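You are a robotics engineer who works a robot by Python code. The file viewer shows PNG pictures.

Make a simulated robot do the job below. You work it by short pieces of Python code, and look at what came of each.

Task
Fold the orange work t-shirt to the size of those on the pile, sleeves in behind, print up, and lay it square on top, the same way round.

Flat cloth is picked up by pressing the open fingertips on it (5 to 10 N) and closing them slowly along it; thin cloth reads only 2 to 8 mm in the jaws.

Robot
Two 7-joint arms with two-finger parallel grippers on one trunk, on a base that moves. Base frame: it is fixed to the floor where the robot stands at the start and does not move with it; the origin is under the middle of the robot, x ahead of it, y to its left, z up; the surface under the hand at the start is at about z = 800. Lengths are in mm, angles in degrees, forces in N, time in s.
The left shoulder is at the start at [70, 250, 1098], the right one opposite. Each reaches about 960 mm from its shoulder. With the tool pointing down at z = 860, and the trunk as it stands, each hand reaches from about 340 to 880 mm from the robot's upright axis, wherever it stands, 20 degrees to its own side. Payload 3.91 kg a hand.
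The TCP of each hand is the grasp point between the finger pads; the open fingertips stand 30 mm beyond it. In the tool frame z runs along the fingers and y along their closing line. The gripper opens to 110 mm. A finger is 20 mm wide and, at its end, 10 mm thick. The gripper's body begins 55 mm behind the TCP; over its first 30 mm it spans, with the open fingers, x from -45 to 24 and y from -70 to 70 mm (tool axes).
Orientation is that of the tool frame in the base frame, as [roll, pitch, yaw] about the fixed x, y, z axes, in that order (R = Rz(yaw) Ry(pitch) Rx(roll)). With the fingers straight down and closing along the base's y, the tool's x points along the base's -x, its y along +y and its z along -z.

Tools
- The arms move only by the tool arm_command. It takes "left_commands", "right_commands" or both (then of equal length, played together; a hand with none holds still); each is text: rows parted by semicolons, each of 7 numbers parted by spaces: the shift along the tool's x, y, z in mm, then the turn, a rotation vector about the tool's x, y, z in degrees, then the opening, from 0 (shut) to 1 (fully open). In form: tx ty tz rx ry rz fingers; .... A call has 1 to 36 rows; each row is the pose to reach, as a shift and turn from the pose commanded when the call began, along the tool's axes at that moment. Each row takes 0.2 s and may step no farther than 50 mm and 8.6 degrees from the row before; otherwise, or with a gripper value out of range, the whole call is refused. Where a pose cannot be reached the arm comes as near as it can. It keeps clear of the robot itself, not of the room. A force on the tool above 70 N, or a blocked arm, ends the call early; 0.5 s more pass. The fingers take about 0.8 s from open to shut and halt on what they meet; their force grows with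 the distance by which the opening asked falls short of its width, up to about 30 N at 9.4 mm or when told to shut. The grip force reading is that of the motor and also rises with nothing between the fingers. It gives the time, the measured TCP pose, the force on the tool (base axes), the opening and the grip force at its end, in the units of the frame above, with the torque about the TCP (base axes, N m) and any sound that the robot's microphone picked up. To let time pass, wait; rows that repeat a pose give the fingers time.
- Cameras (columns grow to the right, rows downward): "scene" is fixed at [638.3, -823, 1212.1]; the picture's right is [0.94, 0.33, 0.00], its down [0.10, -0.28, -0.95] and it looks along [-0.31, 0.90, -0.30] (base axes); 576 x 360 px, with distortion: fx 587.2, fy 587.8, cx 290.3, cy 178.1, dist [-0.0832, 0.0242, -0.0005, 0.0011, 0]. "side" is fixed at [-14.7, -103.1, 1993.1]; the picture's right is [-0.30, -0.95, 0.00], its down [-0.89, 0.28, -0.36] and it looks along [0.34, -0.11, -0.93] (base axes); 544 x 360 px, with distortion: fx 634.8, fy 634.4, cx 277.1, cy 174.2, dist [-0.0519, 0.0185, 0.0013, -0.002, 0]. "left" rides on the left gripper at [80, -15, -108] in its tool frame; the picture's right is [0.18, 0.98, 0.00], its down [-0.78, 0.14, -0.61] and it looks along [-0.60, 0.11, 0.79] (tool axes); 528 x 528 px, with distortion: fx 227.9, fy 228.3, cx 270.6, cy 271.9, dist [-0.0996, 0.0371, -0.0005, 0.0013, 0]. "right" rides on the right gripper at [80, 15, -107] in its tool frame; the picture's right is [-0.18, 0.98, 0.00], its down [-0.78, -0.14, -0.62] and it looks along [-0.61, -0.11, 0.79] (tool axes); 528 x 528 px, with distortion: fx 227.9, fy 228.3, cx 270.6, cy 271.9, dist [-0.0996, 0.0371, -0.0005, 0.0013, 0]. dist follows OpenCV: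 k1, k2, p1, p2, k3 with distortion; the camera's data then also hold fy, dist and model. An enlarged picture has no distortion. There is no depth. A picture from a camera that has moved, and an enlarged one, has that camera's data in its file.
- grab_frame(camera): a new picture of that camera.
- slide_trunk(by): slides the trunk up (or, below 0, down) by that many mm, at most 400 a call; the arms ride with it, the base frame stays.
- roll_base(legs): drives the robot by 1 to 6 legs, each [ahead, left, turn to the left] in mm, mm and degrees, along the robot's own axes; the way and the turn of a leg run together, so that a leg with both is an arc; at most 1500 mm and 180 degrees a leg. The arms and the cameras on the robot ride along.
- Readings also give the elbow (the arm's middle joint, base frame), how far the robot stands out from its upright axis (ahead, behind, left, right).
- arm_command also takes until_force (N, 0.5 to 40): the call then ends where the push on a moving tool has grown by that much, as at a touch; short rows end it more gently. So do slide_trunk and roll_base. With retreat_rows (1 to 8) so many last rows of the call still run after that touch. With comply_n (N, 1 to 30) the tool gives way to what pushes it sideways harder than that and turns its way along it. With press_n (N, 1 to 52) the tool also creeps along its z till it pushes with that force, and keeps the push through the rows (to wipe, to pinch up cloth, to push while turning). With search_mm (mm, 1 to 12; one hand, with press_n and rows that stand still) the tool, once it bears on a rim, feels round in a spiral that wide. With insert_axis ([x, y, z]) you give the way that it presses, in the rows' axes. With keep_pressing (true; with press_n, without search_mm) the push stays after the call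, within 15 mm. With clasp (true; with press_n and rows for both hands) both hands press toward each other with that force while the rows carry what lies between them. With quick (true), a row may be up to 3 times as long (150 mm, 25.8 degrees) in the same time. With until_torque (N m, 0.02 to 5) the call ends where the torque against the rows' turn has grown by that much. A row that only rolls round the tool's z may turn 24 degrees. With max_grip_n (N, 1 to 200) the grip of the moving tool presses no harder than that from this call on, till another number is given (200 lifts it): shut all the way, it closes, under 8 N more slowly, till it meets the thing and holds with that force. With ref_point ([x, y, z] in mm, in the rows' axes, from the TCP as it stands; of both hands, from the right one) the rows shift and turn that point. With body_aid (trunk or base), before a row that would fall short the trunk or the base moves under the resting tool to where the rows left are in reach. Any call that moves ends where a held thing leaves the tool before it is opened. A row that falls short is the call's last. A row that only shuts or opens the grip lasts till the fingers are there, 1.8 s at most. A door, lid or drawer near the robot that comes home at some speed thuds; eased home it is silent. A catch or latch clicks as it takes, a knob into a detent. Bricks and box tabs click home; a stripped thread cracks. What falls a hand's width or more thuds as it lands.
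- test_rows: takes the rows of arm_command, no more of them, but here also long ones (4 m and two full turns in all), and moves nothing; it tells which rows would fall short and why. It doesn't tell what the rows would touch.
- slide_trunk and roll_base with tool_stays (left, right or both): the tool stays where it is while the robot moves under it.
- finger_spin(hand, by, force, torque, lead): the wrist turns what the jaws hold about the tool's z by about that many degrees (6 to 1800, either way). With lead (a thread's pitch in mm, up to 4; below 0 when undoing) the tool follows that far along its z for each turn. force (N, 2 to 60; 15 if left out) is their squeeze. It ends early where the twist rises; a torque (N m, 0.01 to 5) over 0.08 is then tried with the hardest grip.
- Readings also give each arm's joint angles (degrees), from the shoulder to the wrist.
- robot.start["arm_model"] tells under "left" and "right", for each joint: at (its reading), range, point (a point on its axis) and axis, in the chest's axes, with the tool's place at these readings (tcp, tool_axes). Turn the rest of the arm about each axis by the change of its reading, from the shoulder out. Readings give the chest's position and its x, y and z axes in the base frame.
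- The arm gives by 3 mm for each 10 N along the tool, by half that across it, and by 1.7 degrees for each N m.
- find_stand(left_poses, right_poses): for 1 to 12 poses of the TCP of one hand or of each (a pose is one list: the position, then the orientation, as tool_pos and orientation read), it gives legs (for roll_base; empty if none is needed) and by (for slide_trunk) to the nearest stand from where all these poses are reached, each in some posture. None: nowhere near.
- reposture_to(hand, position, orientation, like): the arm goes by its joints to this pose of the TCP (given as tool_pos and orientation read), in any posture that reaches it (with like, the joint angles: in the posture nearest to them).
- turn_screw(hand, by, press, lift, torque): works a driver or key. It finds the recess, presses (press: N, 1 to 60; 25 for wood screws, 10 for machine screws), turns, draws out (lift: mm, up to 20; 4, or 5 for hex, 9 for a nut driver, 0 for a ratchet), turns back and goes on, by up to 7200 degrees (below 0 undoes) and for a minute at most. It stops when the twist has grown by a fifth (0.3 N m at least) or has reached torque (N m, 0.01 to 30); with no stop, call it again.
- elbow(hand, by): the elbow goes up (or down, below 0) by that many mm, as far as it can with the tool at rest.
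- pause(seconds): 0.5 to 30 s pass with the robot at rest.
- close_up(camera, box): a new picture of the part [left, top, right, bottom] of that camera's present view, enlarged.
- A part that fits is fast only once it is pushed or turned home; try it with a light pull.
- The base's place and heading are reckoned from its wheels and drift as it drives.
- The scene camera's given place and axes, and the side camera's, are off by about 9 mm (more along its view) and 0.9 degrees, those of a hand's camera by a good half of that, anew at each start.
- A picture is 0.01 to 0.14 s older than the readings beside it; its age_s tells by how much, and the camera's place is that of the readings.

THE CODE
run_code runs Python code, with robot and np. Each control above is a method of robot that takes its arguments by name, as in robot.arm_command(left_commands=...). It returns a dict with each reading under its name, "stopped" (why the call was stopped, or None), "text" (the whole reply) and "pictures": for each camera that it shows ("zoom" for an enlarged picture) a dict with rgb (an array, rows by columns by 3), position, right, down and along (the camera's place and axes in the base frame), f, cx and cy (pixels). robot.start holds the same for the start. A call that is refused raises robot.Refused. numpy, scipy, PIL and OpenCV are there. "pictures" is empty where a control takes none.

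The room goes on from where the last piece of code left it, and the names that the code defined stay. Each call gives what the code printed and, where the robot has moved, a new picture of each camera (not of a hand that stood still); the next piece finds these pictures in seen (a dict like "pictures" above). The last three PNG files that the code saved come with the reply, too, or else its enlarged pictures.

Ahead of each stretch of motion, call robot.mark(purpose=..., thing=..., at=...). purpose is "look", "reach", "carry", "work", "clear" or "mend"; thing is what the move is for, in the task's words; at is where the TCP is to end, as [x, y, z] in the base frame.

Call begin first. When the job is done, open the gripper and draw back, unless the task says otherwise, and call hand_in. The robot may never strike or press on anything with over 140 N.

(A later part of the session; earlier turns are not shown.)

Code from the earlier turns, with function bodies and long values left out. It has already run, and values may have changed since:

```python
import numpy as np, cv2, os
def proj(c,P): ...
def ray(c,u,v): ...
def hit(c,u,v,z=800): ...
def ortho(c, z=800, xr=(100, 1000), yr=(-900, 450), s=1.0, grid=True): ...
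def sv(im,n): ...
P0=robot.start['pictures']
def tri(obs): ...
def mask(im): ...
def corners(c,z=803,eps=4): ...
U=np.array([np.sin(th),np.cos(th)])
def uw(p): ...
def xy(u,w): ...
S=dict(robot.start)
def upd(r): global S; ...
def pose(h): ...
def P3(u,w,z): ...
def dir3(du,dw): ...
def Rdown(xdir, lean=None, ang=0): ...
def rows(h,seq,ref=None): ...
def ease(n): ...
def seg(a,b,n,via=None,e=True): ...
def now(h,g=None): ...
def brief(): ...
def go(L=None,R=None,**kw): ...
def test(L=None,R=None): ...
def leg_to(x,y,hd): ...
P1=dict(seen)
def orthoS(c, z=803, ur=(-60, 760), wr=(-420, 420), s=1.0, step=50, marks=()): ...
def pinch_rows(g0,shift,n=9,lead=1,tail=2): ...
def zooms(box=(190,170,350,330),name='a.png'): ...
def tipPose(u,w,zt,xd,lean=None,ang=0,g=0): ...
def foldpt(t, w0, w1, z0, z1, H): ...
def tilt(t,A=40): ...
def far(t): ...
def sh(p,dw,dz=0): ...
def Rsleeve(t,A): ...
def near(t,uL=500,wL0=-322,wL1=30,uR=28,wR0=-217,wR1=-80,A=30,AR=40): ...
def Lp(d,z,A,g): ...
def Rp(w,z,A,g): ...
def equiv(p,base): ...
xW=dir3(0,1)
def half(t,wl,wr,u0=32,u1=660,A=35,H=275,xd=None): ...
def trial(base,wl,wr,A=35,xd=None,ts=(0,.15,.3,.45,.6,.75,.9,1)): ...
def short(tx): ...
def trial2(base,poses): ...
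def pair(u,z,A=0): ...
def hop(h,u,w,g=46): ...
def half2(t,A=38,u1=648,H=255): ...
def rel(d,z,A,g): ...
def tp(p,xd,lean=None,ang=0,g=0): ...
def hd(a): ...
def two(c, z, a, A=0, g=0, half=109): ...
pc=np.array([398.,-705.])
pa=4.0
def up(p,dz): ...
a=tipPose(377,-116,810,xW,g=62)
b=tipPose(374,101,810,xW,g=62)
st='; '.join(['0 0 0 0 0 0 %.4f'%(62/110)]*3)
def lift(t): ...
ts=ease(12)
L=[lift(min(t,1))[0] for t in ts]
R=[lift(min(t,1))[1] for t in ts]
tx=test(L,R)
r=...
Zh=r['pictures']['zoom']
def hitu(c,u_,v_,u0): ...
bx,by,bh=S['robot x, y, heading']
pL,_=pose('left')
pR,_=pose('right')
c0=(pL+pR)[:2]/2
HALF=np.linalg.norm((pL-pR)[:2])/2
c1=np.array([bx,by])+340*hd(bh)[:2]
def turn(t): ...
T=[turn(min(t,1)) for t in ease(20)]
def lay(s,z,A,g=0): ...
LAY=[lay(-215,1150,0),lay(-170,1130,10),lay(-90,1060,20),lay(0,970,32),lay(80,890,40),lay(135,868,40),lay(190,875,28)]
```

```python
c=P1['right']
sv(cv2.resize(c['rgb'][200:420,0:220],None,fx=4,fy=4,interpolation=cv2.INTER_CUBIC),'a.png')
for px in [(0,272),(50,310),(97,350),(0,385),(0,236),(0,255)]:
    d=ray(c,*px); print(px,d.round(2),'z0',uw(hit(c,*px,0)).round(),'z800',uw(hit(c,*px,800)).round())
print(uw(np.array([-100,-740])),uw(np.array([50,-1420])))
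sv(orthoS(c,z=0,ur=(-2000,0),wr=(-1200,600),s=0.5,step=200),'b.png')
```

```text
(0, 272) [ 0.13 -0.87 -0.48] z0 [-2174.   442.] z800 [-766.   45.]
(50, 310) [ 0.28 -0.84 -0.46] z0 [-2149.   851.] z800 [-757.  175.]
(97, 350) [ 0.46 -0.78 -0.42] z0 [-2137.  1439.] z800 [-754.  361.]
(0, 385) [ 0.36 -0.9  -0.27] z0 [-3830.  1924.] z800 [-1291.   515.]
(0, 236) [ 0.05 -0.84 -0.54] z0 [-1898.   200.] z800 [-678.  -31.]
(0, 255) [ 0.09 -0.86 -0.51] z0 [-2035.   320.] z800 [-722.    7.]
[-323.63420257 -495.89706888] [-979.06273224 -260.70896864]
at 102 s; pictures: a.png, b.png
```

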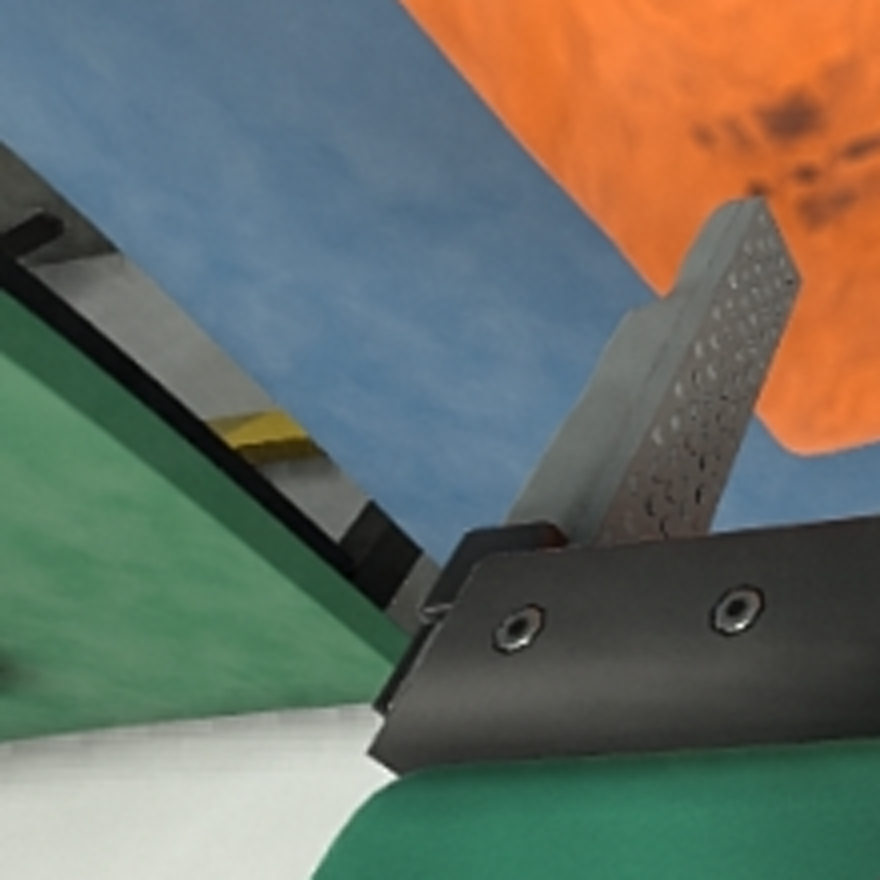

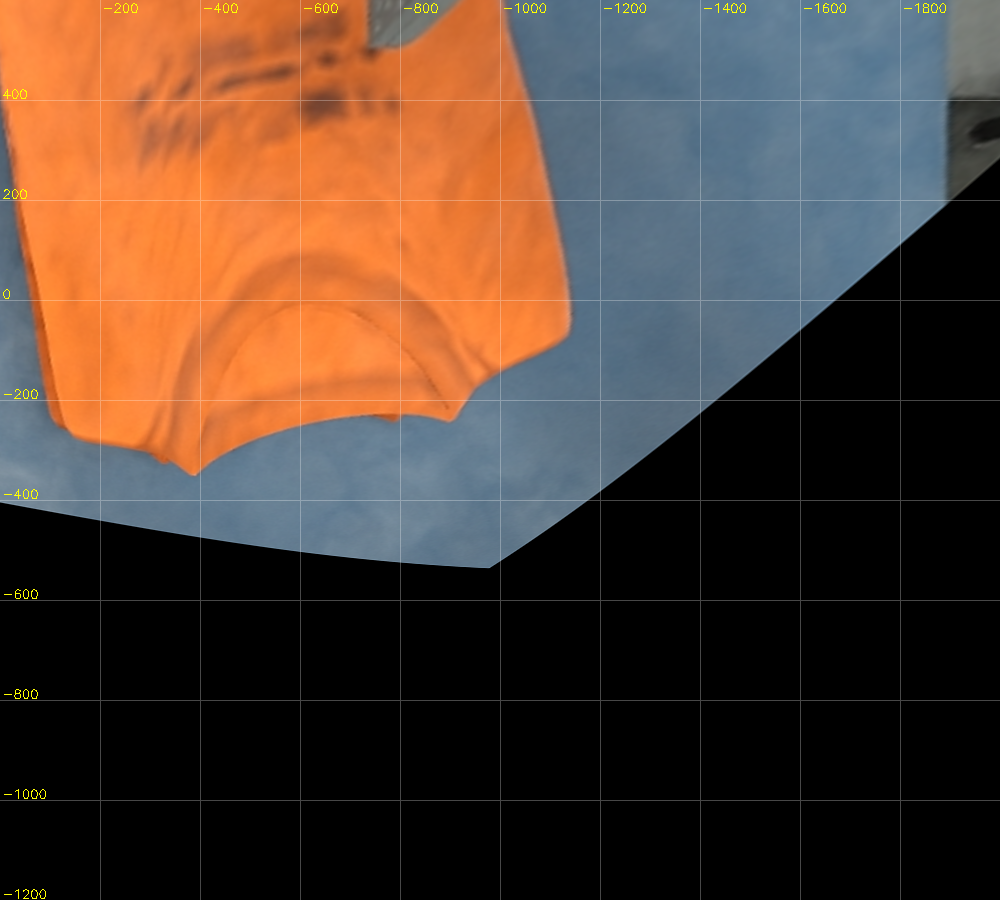

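```python
c1=np.array([bx,by])+292*hd(bh)[:2]
def turn(t): return two(c0+(c1-c0)*t,1173+22*min(1,2*t),-7.3+(bh-90+7.3)*t,half=HALF)
T=[turn(min(t,1)) for t in ease(18)]
L=[q[0] for q in T];R=[q[1] for q in T]
tx=test(L,R);print(tx)
if 'every row' in tx:
    robot.mark(purpose='carry',thing='folded t-shirt',at=lay(-205,1195,0)[0][0].round().tolist())
    r=go(L,R); brief(); print(S['stands out'],S['right_elbow'])
    Pt={k:robot.grab_frame(camera=k)['pictures'][k] for k in ('scene','right')}
    sv(Pt['scene']['rgb'],'a.png')
    if not S['stopped'] and min(S['left_gripper_width'],S['right_gripper_width'])>3:
        r=upd(robot.roll_base(legs=[leg_to(-100,-735,4)])); brief()
```

```text
every row is in reach
left pos [ 213.9  225.  1226.1] uw [ 673.4 -307.2] tip [ 673.4 -307.  1196.1] ori [-179.8, -0.1, -76.6] F [0.1, -1.0, -0.6] w 8.2 gf 9.1 q [117.7, 36.6, -78.6, 137.9, -54.8, 91.4, 14.0]
right pos [ 264.    11.4 1224.6] uw [ 467.9 -230.3] tip [ 468.1 -230.1 1194.6] ori [-179.5, 0.2, -76.5] F [-0.4, 1.5, -0.2] w 7.6 gf 24.6 q [153.9, 32.8, -114.7, 138.2, -41.5, 66.7, 172.7]
t 106.5 stopped None base [-42.8, 48.8, 13.4] chest [-42.5, 50.3, 1238.5]
[450.0, 290.0, 550.0, 530.0] [282.9, -337.1, 1546.1]
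left pos [ 179.2 -591.1 1225.7] uw [-140.5 -237.9] tip [-140.4 -237.8 1195.7] ori [-179.8, 0.0, -86.3] F [-0.3, -1.2, -0.9] w 8.2 gf 8.8 q [117.7, 36.6, -78.6, 137.9, -54.8, 91.3, 14.2]
right pos [ 192.7 -809.8 1224.8] uw [-355.7 -196.7] tip [-355.5 -196.5 1194.8] ori [-179.6, 0.2, -86.3] F [0.2, 1.1, -0.2] w 7.6 gf 24.8 q [153.8, 32.9, -114.7, 138.2, -41.6, 66.8, 172.6]
t 112.2 stopped None base [-105.9, -718.5, 3.7] chest [-103.4, -719.1, 1238.6]
at 113 s; pictures: scene, right, left, side, a.png
```

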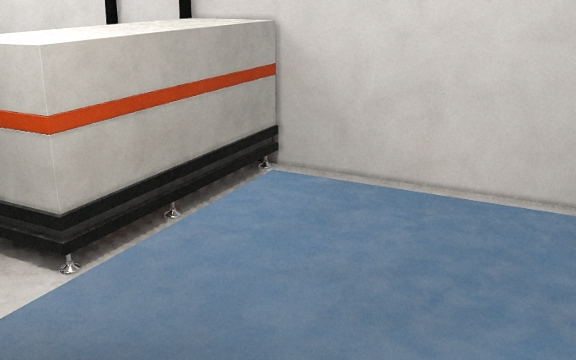

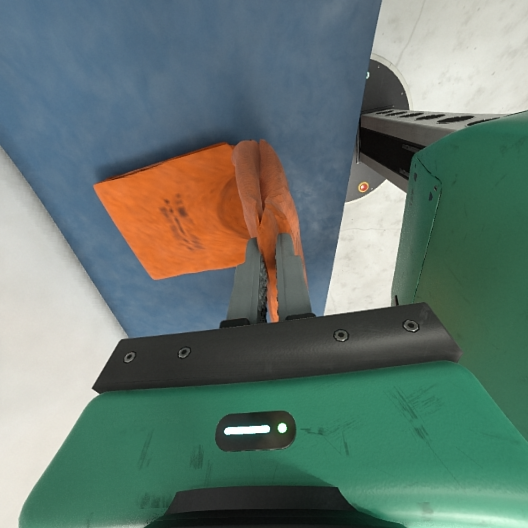

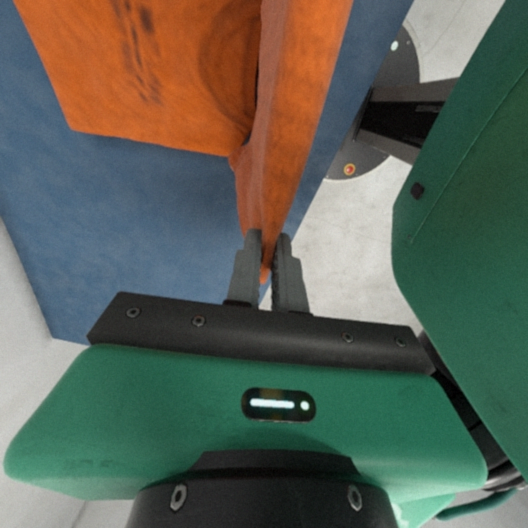

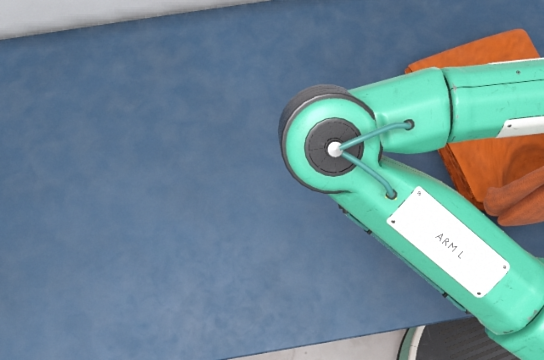

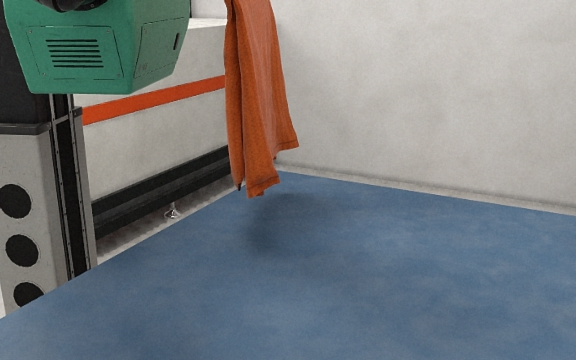

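```python
pl=robot.grab_frame(camera='left')['pictures']['left']; pr=robot.grab_frame(camera='right')['pictures']['right']
Zl=robot.close_up(camera='left',box=[40,0,330,290])['pictures']['zoom']; Zr=robot.close_up(camera='right',box=[70,100,330,360])['pictures']['zoom']
sv(np.hstack([ortho(c,z=857,xr=(120,660),yr=(-920,-480),s=1.5) for c in (Zl,Zr,P1['right'])]),'a.png')
sv(cv2.resize(np.hstack([Zl['rgb'],Zr['rgb']]),None,fx=1.6,fy=1.6,interpolation=cv2.INTER_CUBIC),'b.png')
sv(cv2.resize(Pt['scene']['rgb'][0:220,180:340],None,fx=4,fy=4,interpolation=cv2.INTER_CUBIC),'c.png')
```

```text
at 114 s; pictures: a.png, b.png, c.png
```

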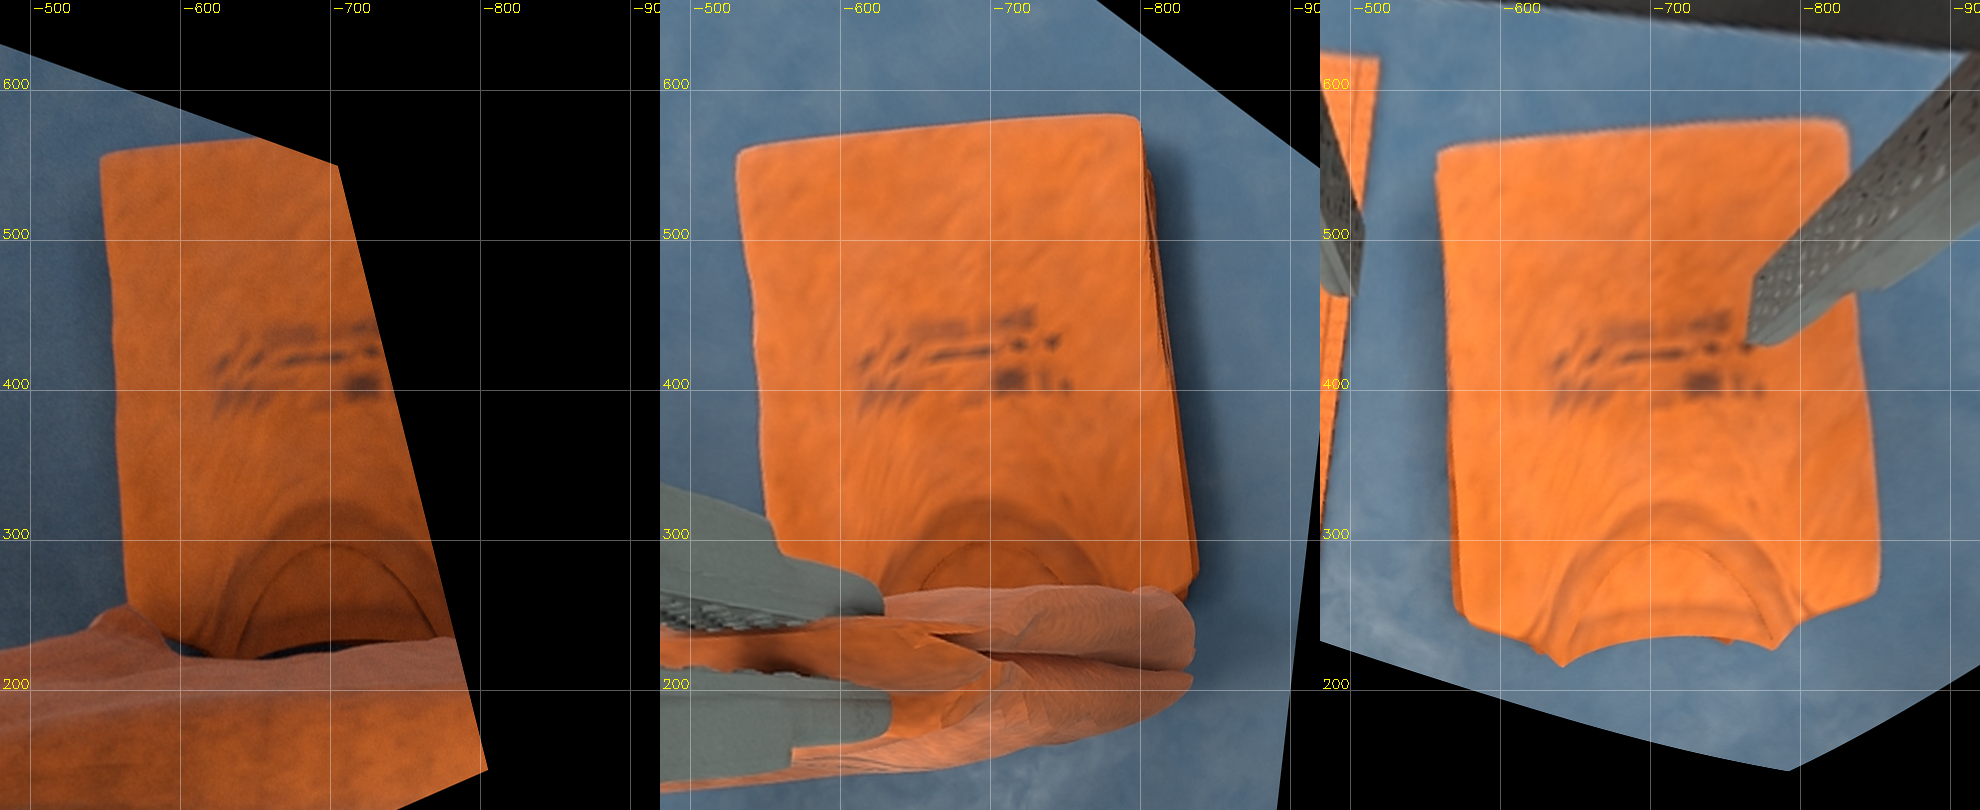

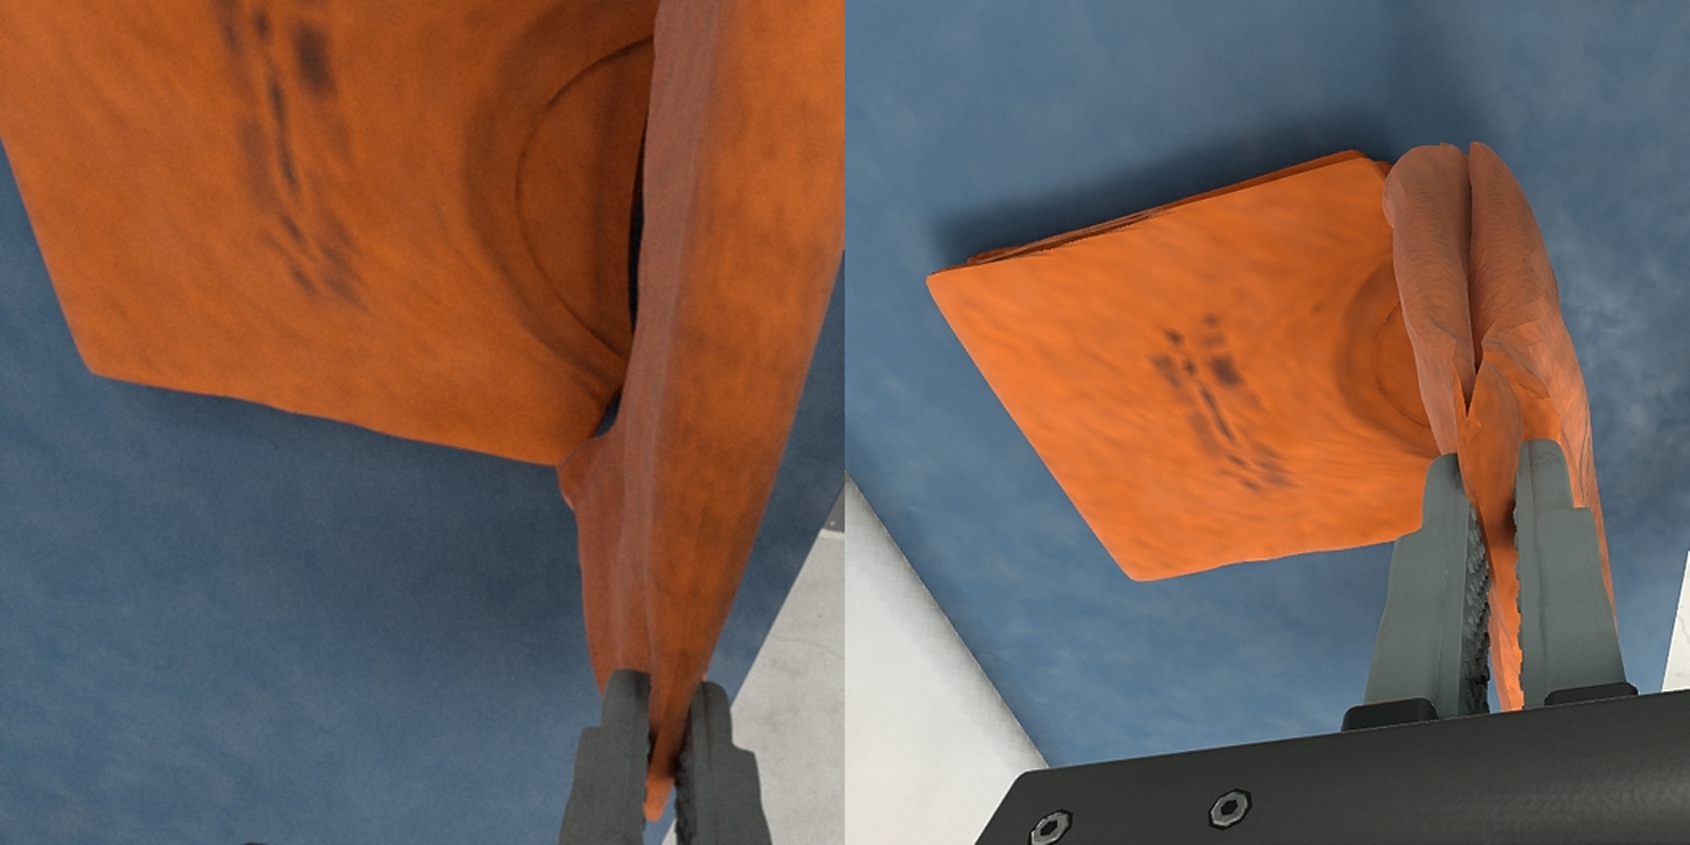

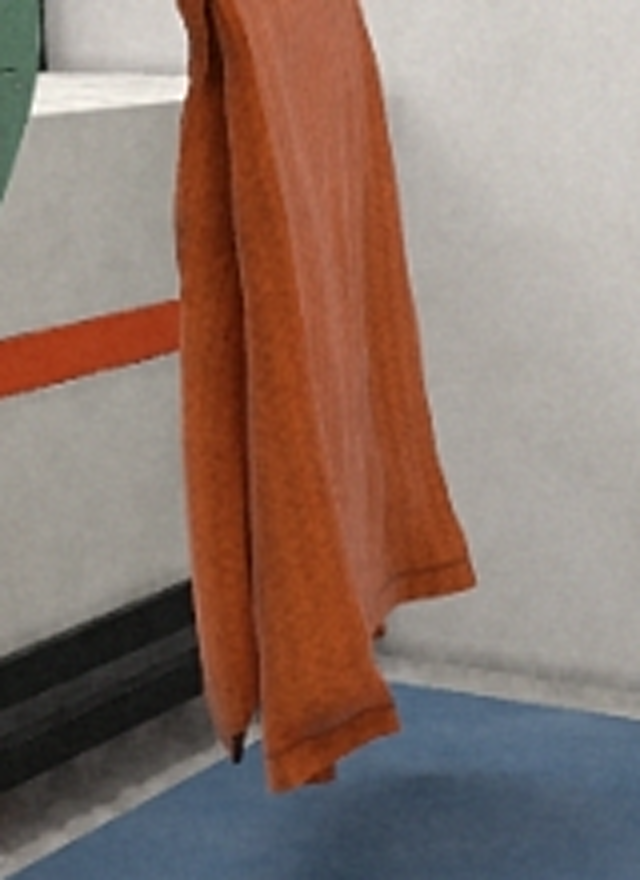

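```python
scp=np.array(P0['scene']['position'])
ims=[]
for c in (pl,pr,Pt['right']):
    q=proj(c,scp); print(q); im=c['rgb'].copy()
    if np.all(np.isfinite(q)): cv2.circle(im,(int(q[0]),int(q[1])),12,(0,255,0),1)
    ims.append(im)
sv(np.hstack(ims),'a.png')
from scipy.interpolate import PchipInterpolator
pc=np.array([398.,-687.]); pa=4.8
pL,RL=pose('left');pR,RR=pose('right'); cm=(pL+pR)[:2]/2
s0=(cm-pc)@hd(pa)[:2]; l0=(cm-pc)@hd(pa+90)[:2]; print(s0,l0)
def lay(s,z,A,g=0,l=0,a=None): return two(pc+s*hd(pa)[:2]+l*hd(pa+90)[:2],z,(pa if a is None else a)-90,A,g,half=HALF)
K=np.array([(s0,1195,0),(-210,1172,0),(-200,1153,1),(-175,1140,5),(-140,1124,10),(-100,1096,15),(-50,1050,21),(0,1002,27),(50,953,33),(95,910,38),(120,888,40),(132,879,40)])
dk=np.r_[0,np.cumsum(np.hypot(np.diff(K[:,0]),np.diff(K[:,1])))]; f=PchipInterpolator(dk,K)
Q=[]
for t in ease(28):
    s,z,A=f(min(t,1)*dk[-1]); k=max(0,1-t*8); Q.append(lay(s,z,A,0,l0*k,pa-1.1*k))
L=[q[0] for q in Q];R=[q[1] for q in Q]
print(test(L,R))
```

```text
[nan nan]
[-931.92125178  322.92433111]
[nan nan]
-212.43177779667704 4.341057721711588
every row is in reach
at 114 s; pictures: scene, side, a.png
```

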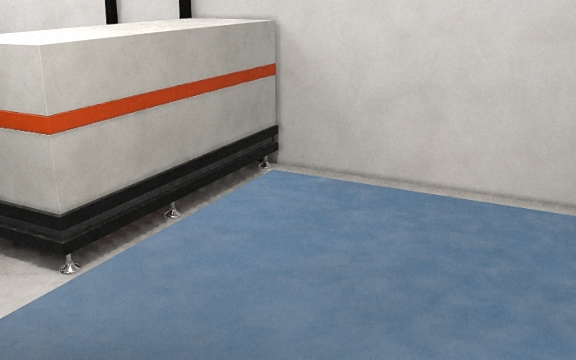

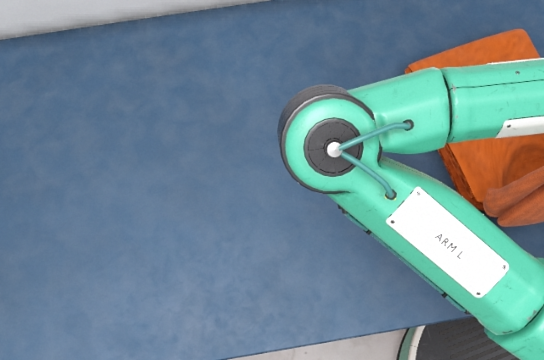

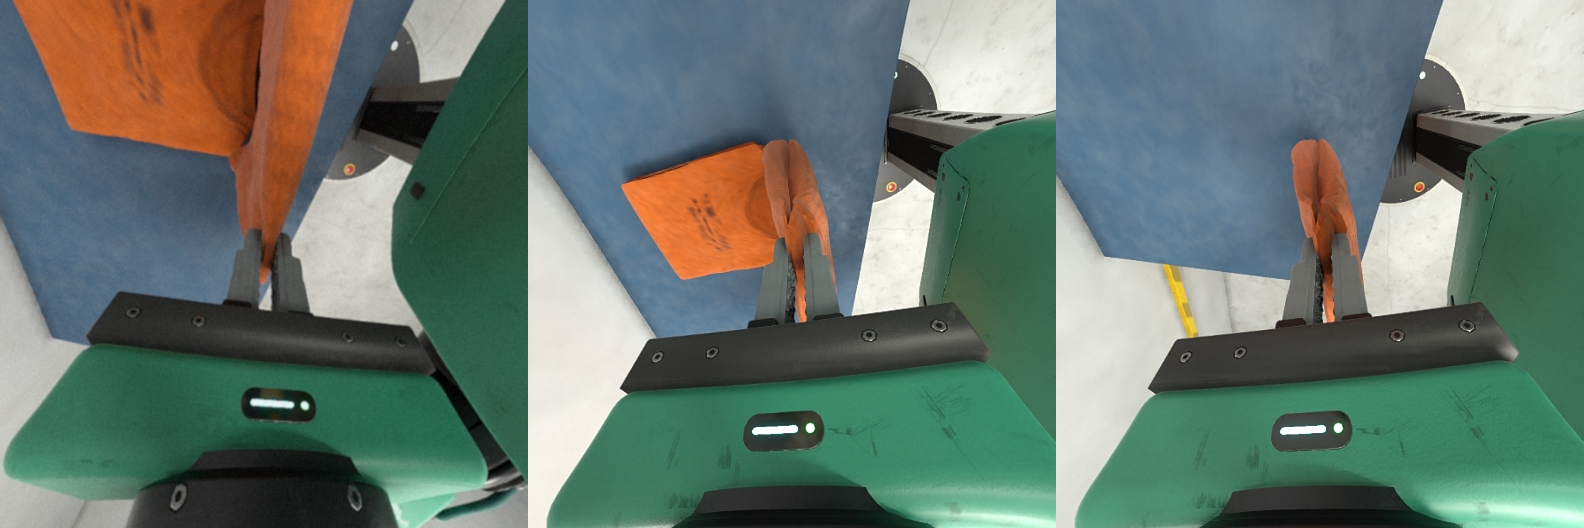

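```python
K=np.array([(s0,1195,0),(-210,1172,0),(-200,1153,1),(-175,1140,3),(-140,1124,6),(-100,1096,10),(-50,1050,15),(0,1002,20),(50,953,26),(95,910,34),(120,888,38.5),(132,879,40)])
dk=np.r_[0,np.cumsum(np.hypot(np.diff(K[:,0]),np.diff(K[:,1])))]; f=PchipInterpolator(dk,K)
Q=[]
for t in ease(28):
    s,z,A=f(min(t,1)*dk[-1]); k=max(0,1-t*8); Q.append(lay(s,z,A,0,l0*k,pa-1.1*k))
L=[q[0] for q in Q];R=[q[1] for q in Q]
tx=test(L,R); print(tx)
if 'every row' in tx:
    robot.mark(purpose='carry',thing='folded t-shirt (onto the pile)',at=L[-1][0].round().tolist())
    r=go(L,R); brief()
    pl=robot.grab_frame(camera='left')['pictures']['left']; pr=robot.grab_frame(camera='right')['pictures']['right']
    Zs=robot.close_up(camera='side',box=[390,20,544,230])['pictures']['zoom']
    sv(cv2.resize(Zs['rgb'],None,fx=2,fy=2,interpolation=cv2.INTER_CUBIC),'b.png')
    sv(np.hstack([ortho(c,z=868,xr=(120,660),yr=(-920,-480),s=1.5) for c in (pl,pr,Zs)]),'a.png')
```

```text
every row is in reach
left pos [ 540.2 -566.8  901.9] uw [-70.5 117.1] tip [-74.5  98.3 878.9] ori [140.1, 0.1, -85.1] F [-0.8, -1.1, 0.4] w 8.2 gf 9.1 q [78.2, 8.1, -99.7, 39.3, -67.3, 107.3, -56.4]
right pos [ 558.7 -784.8  901.7] uw [-284.4  163.2] tip [-288.2  144.3  878.7] ori [140.1, 0.3, -85.4] F [-0.5, 1.0, 0.2] w 7.6 gf 24.3 q [84.5, 3.2, -122.7, 35.7, -47.3, 102.2, 116.1]
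t 120.2 stopped None base [-105.8, -718.4, 3.7] chest [-100.2, -719.5, 1238.9]
at 120 s; pictures: scene, right, left, side, b.png, a.png
```

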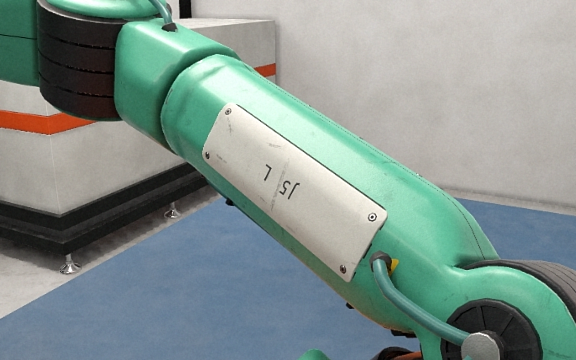

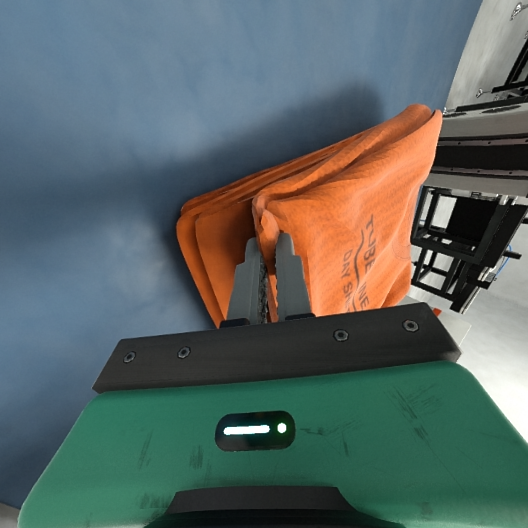

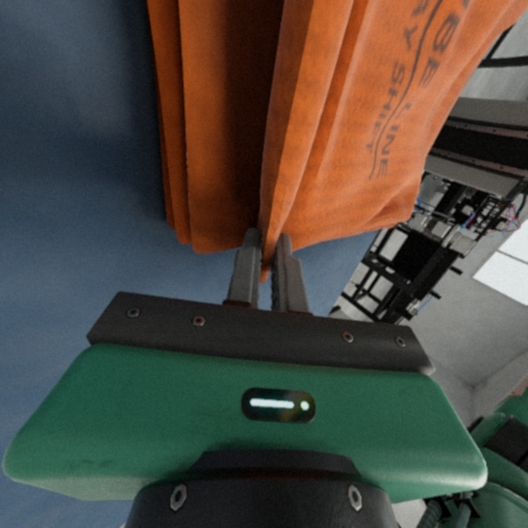

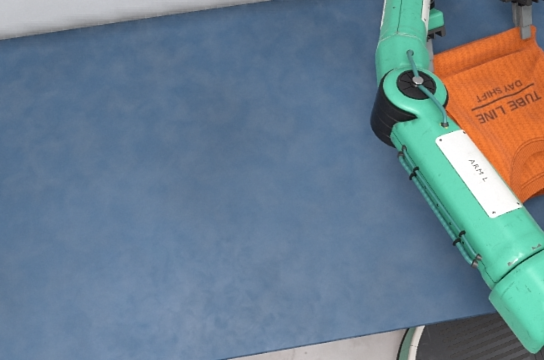

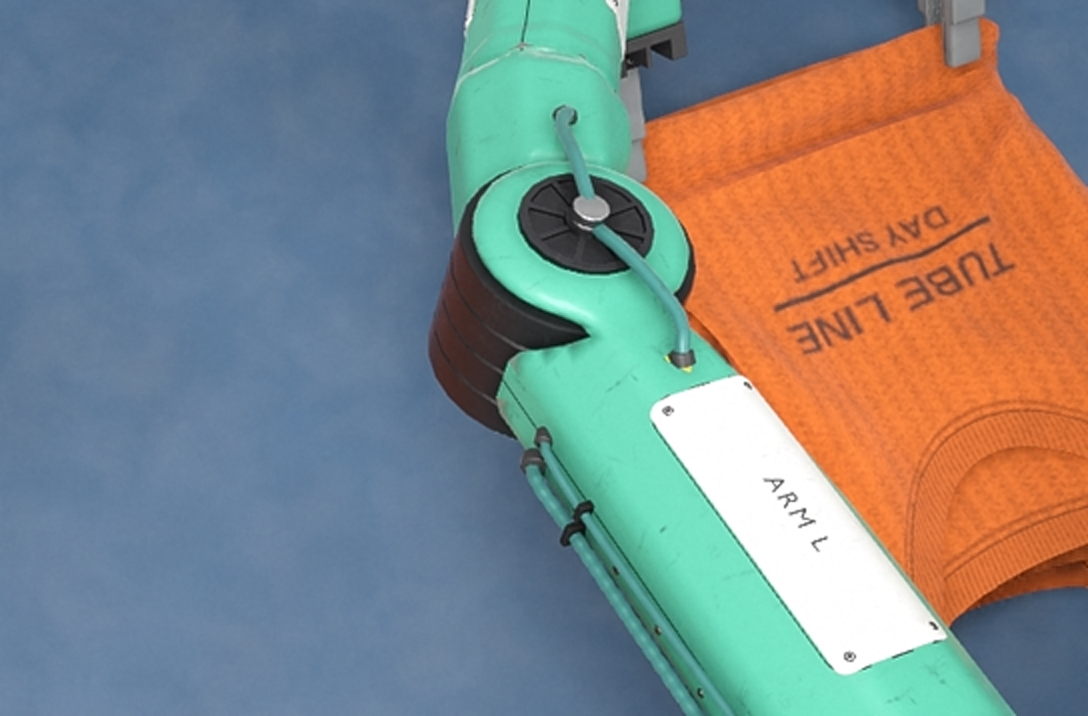

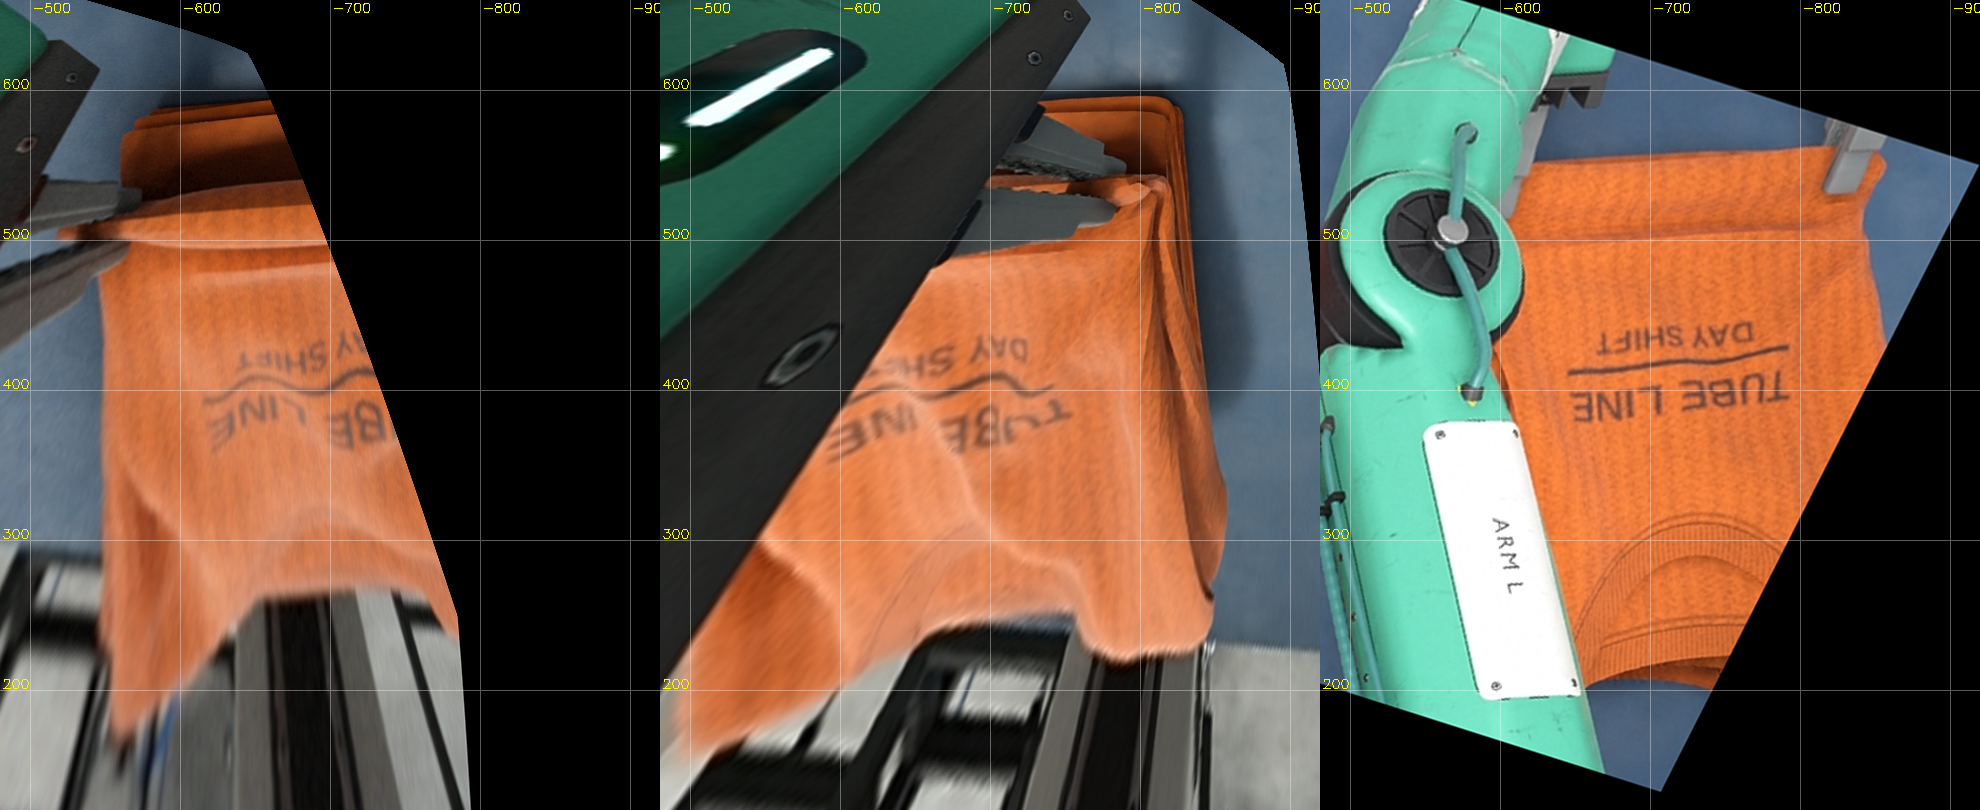

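```python
def orthoP(c,z,sr=(-240,240),lr=(-200,200),s=1.8,step=20,ctr=None,ang=None):
    ctr=pc if ctr is None else ctr; ang=pa if ang is None else ang
    ss=np.arange(sr[1],sr[0],-1/s); ls=np.arange(lr[1],lr[0],-1/s); Sg,Lg=np.meshgrid(ss,ls,indexing='ij')
    Pw=np.r_[ctr,z]+Sg[...,None]*hd(ang)+Lg[...,None]*hd(ang+90)
    uv=np.nan_to_num(proj(c,Pw),nan=-10).astype(np.float32)
    im=np.ascontiguousarray(cv2.remap(c['rgb'],uv[...,0],uv[...,1],cv2.INTER_CUBIC)); ov=im.copy()
    for v in range(sr[0],sr[1],step):
        q=int((sr[1]-v)*s); cv2.line(ov,(0,q),(im.shape[1],q),(255,255,255),1)
        for I in (im,ov): cv2.putText(I,str(v),(2,q-2),0,0.38,(255,255,0),1)
    for v in range(lr[0],lr[1],step):
        q=int((lr[1]-v)*s); cv2.line(ov,(q,0),(q,im.shape[0]),(255,255,255),1)
        for I in (im,ov): cv2.putText(I,str(v),(q+1,12),0,0.36,(255,255,0),1)
    return cv2.addWeighted(im,0.8,ov,0.2,0)
sv(np.hstack([orthoP(c,855) for c in (pl,pr)]),'a.png')
sc=np.array([385.,-709.])
sv(np.hstack([orthoP(P1['side'],856,ctr=sc,ang=3.5),orthoP(Zs,876,ctr=sc,ang=3.5)]),'b.png')
a=robot.close_up(camera='left',box=[140,100,440,300])['pictures']['zoom'];b=robot.close_up(camera='right',box=[160,80,460,340])['pictures']['zoom']
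sv(cv2.resize(np.hstack([a['rgb'],b['rgb']]),None,fx=1.7,fy=1.7,interpolation=cv2.INTER_CUBIC),'c.png')
```

```text
at 120 s; pictures: a.png, b.png, c.png
```

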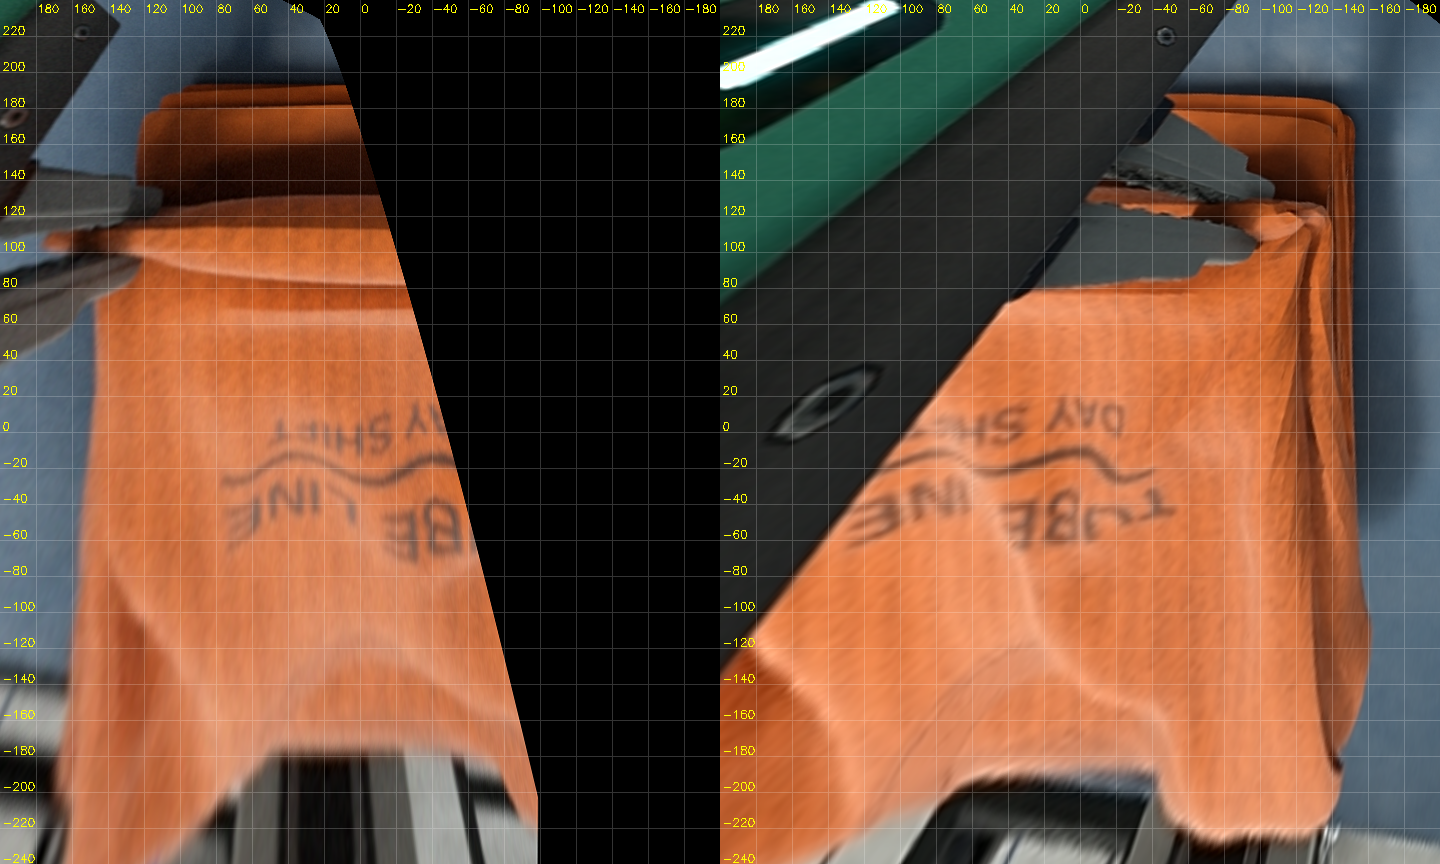

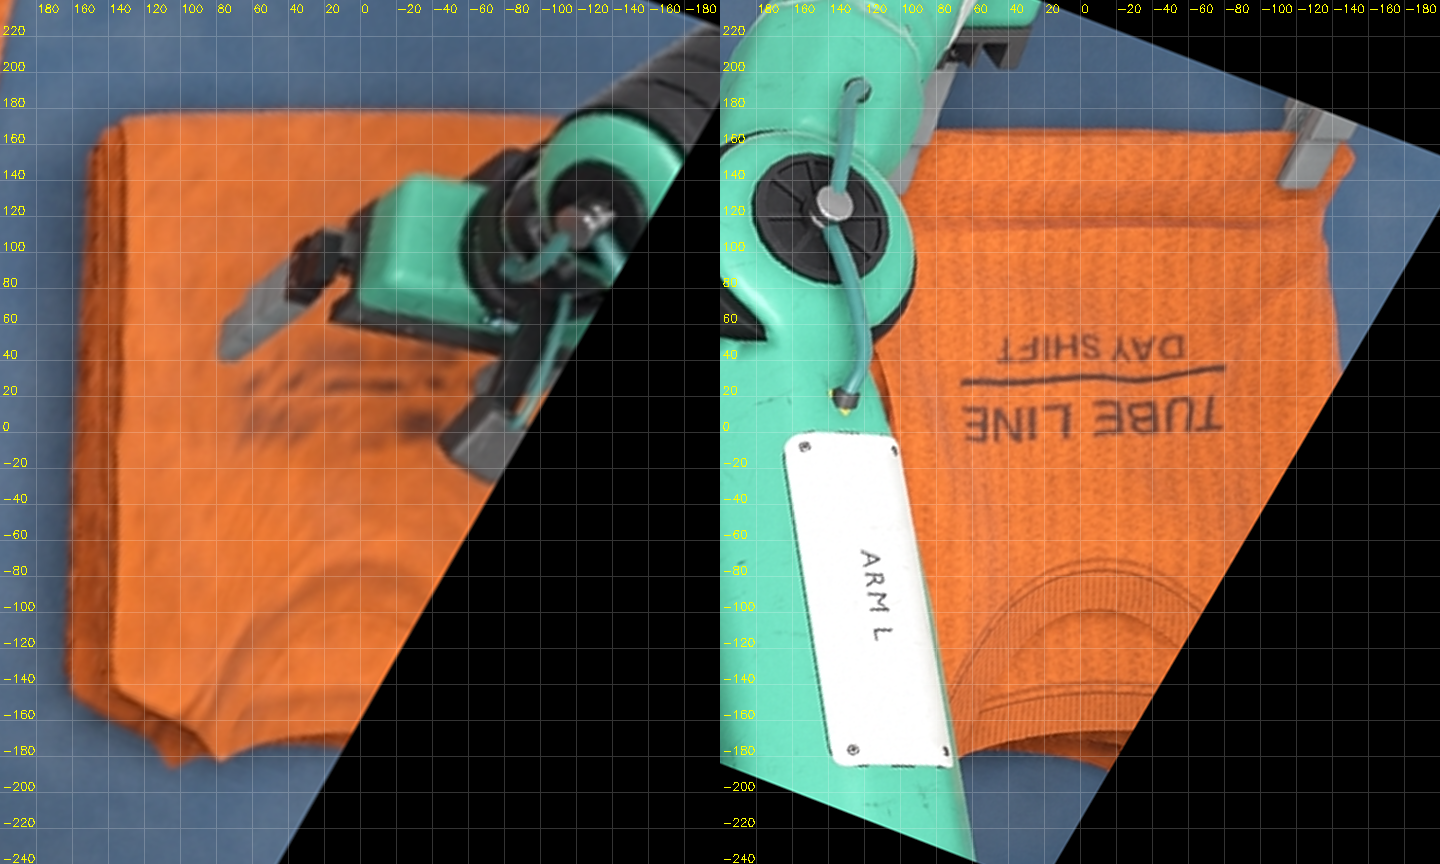

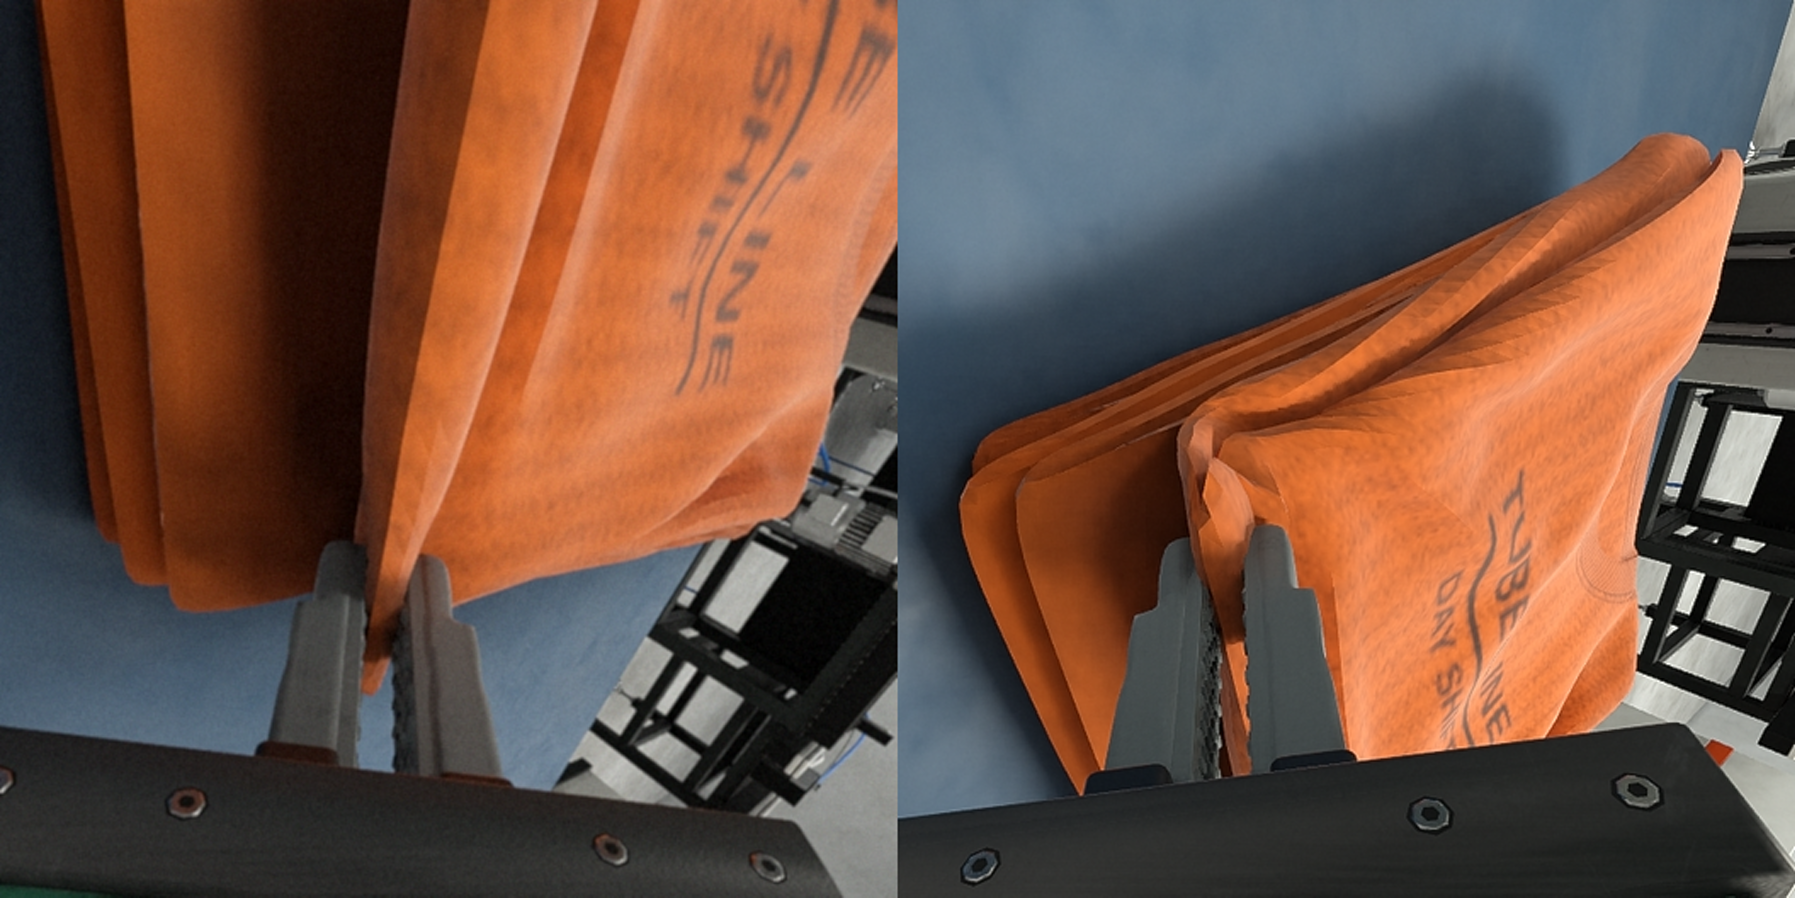

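```python
Q1=[lay(135,876,40),lay(138,874,40)]
Q2=[lay(138,875,40,14),lay(138,877,40,24),lay(141,879,39,30),lay(151,885,36,32),lay(164,892,32,34),lay(178,899,28,36),lay(188,908,24,38),lay(192,916,22,40)]
tx=test([q[0] for q in Q1+Q2],[q[1] for q in Q1+Q2]); print(tx)
if 'every row' in tx:
    robot.mark(purpose='carry',thing='folded t-shirt (onto the pile)',at=Q1[-1][0][0].round().tolist())
    r=go([q[0] for q in Q1],[q[1] for q in Q1])
    robot.mark(purpose='clear',thing='folded t-shirt',at=Q2[-1][0][0].round().tolist())
    r=go([q[0] for q in Q2],[q[1] for q in Q2]); brief()
    Zs=robot.close_up(camera='side',box=[390,20,544,230])['pictures']['zoom']
    sv(cv2.resize(Zs['rgb'],None,fx=2,fy=2,interpolation=cv2.INTER_CUBIC),'b.png')
    a=robot.close_up(camera='left',box=[200,0,528,328])['pictures']['zoom'];b=robot.close_up(camera='right',box=[220,60,520,360])['pictures']['zoom']
    sv(cv2.resize(np.hstack([a['rgb'],b['rgb']]),None,fx=1.7,fy=1.7,interpolation=cv2.INTER_CUBIC),'c.png')
```

```text
every row is in reach
left pos [ 591.2 -561.1  943.4] uw [-58.4 167. ] tip [-60.7 155.9 915.6] ori [157.8, -0.1, -85.5] F [-0.4, 0.3, -0.2] w 40.6 gf 0.0 q [84.4, 11.3, -99.7, 46.3, -73.7, 96.1, -54.6]
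right pos [ 609.7 -778.8  943.9] uw [-271.9  213. ] tip [-274.4  201.9  916.1] ori [157.8, -0.1, -85.1] F [0.2, -0.6, 0.2] w 40.6 gf 0.0 q [91.9, 5.5, -122.8, 42.8, -52.7, 89.2, 118.7]
t 123.6 stopped None base [-105.8, -718.4, 3.7] chest [-100.0, -719.5, 1238.9]
at 124 s; pictures: scene, right, left, side, b.png, c.png
```

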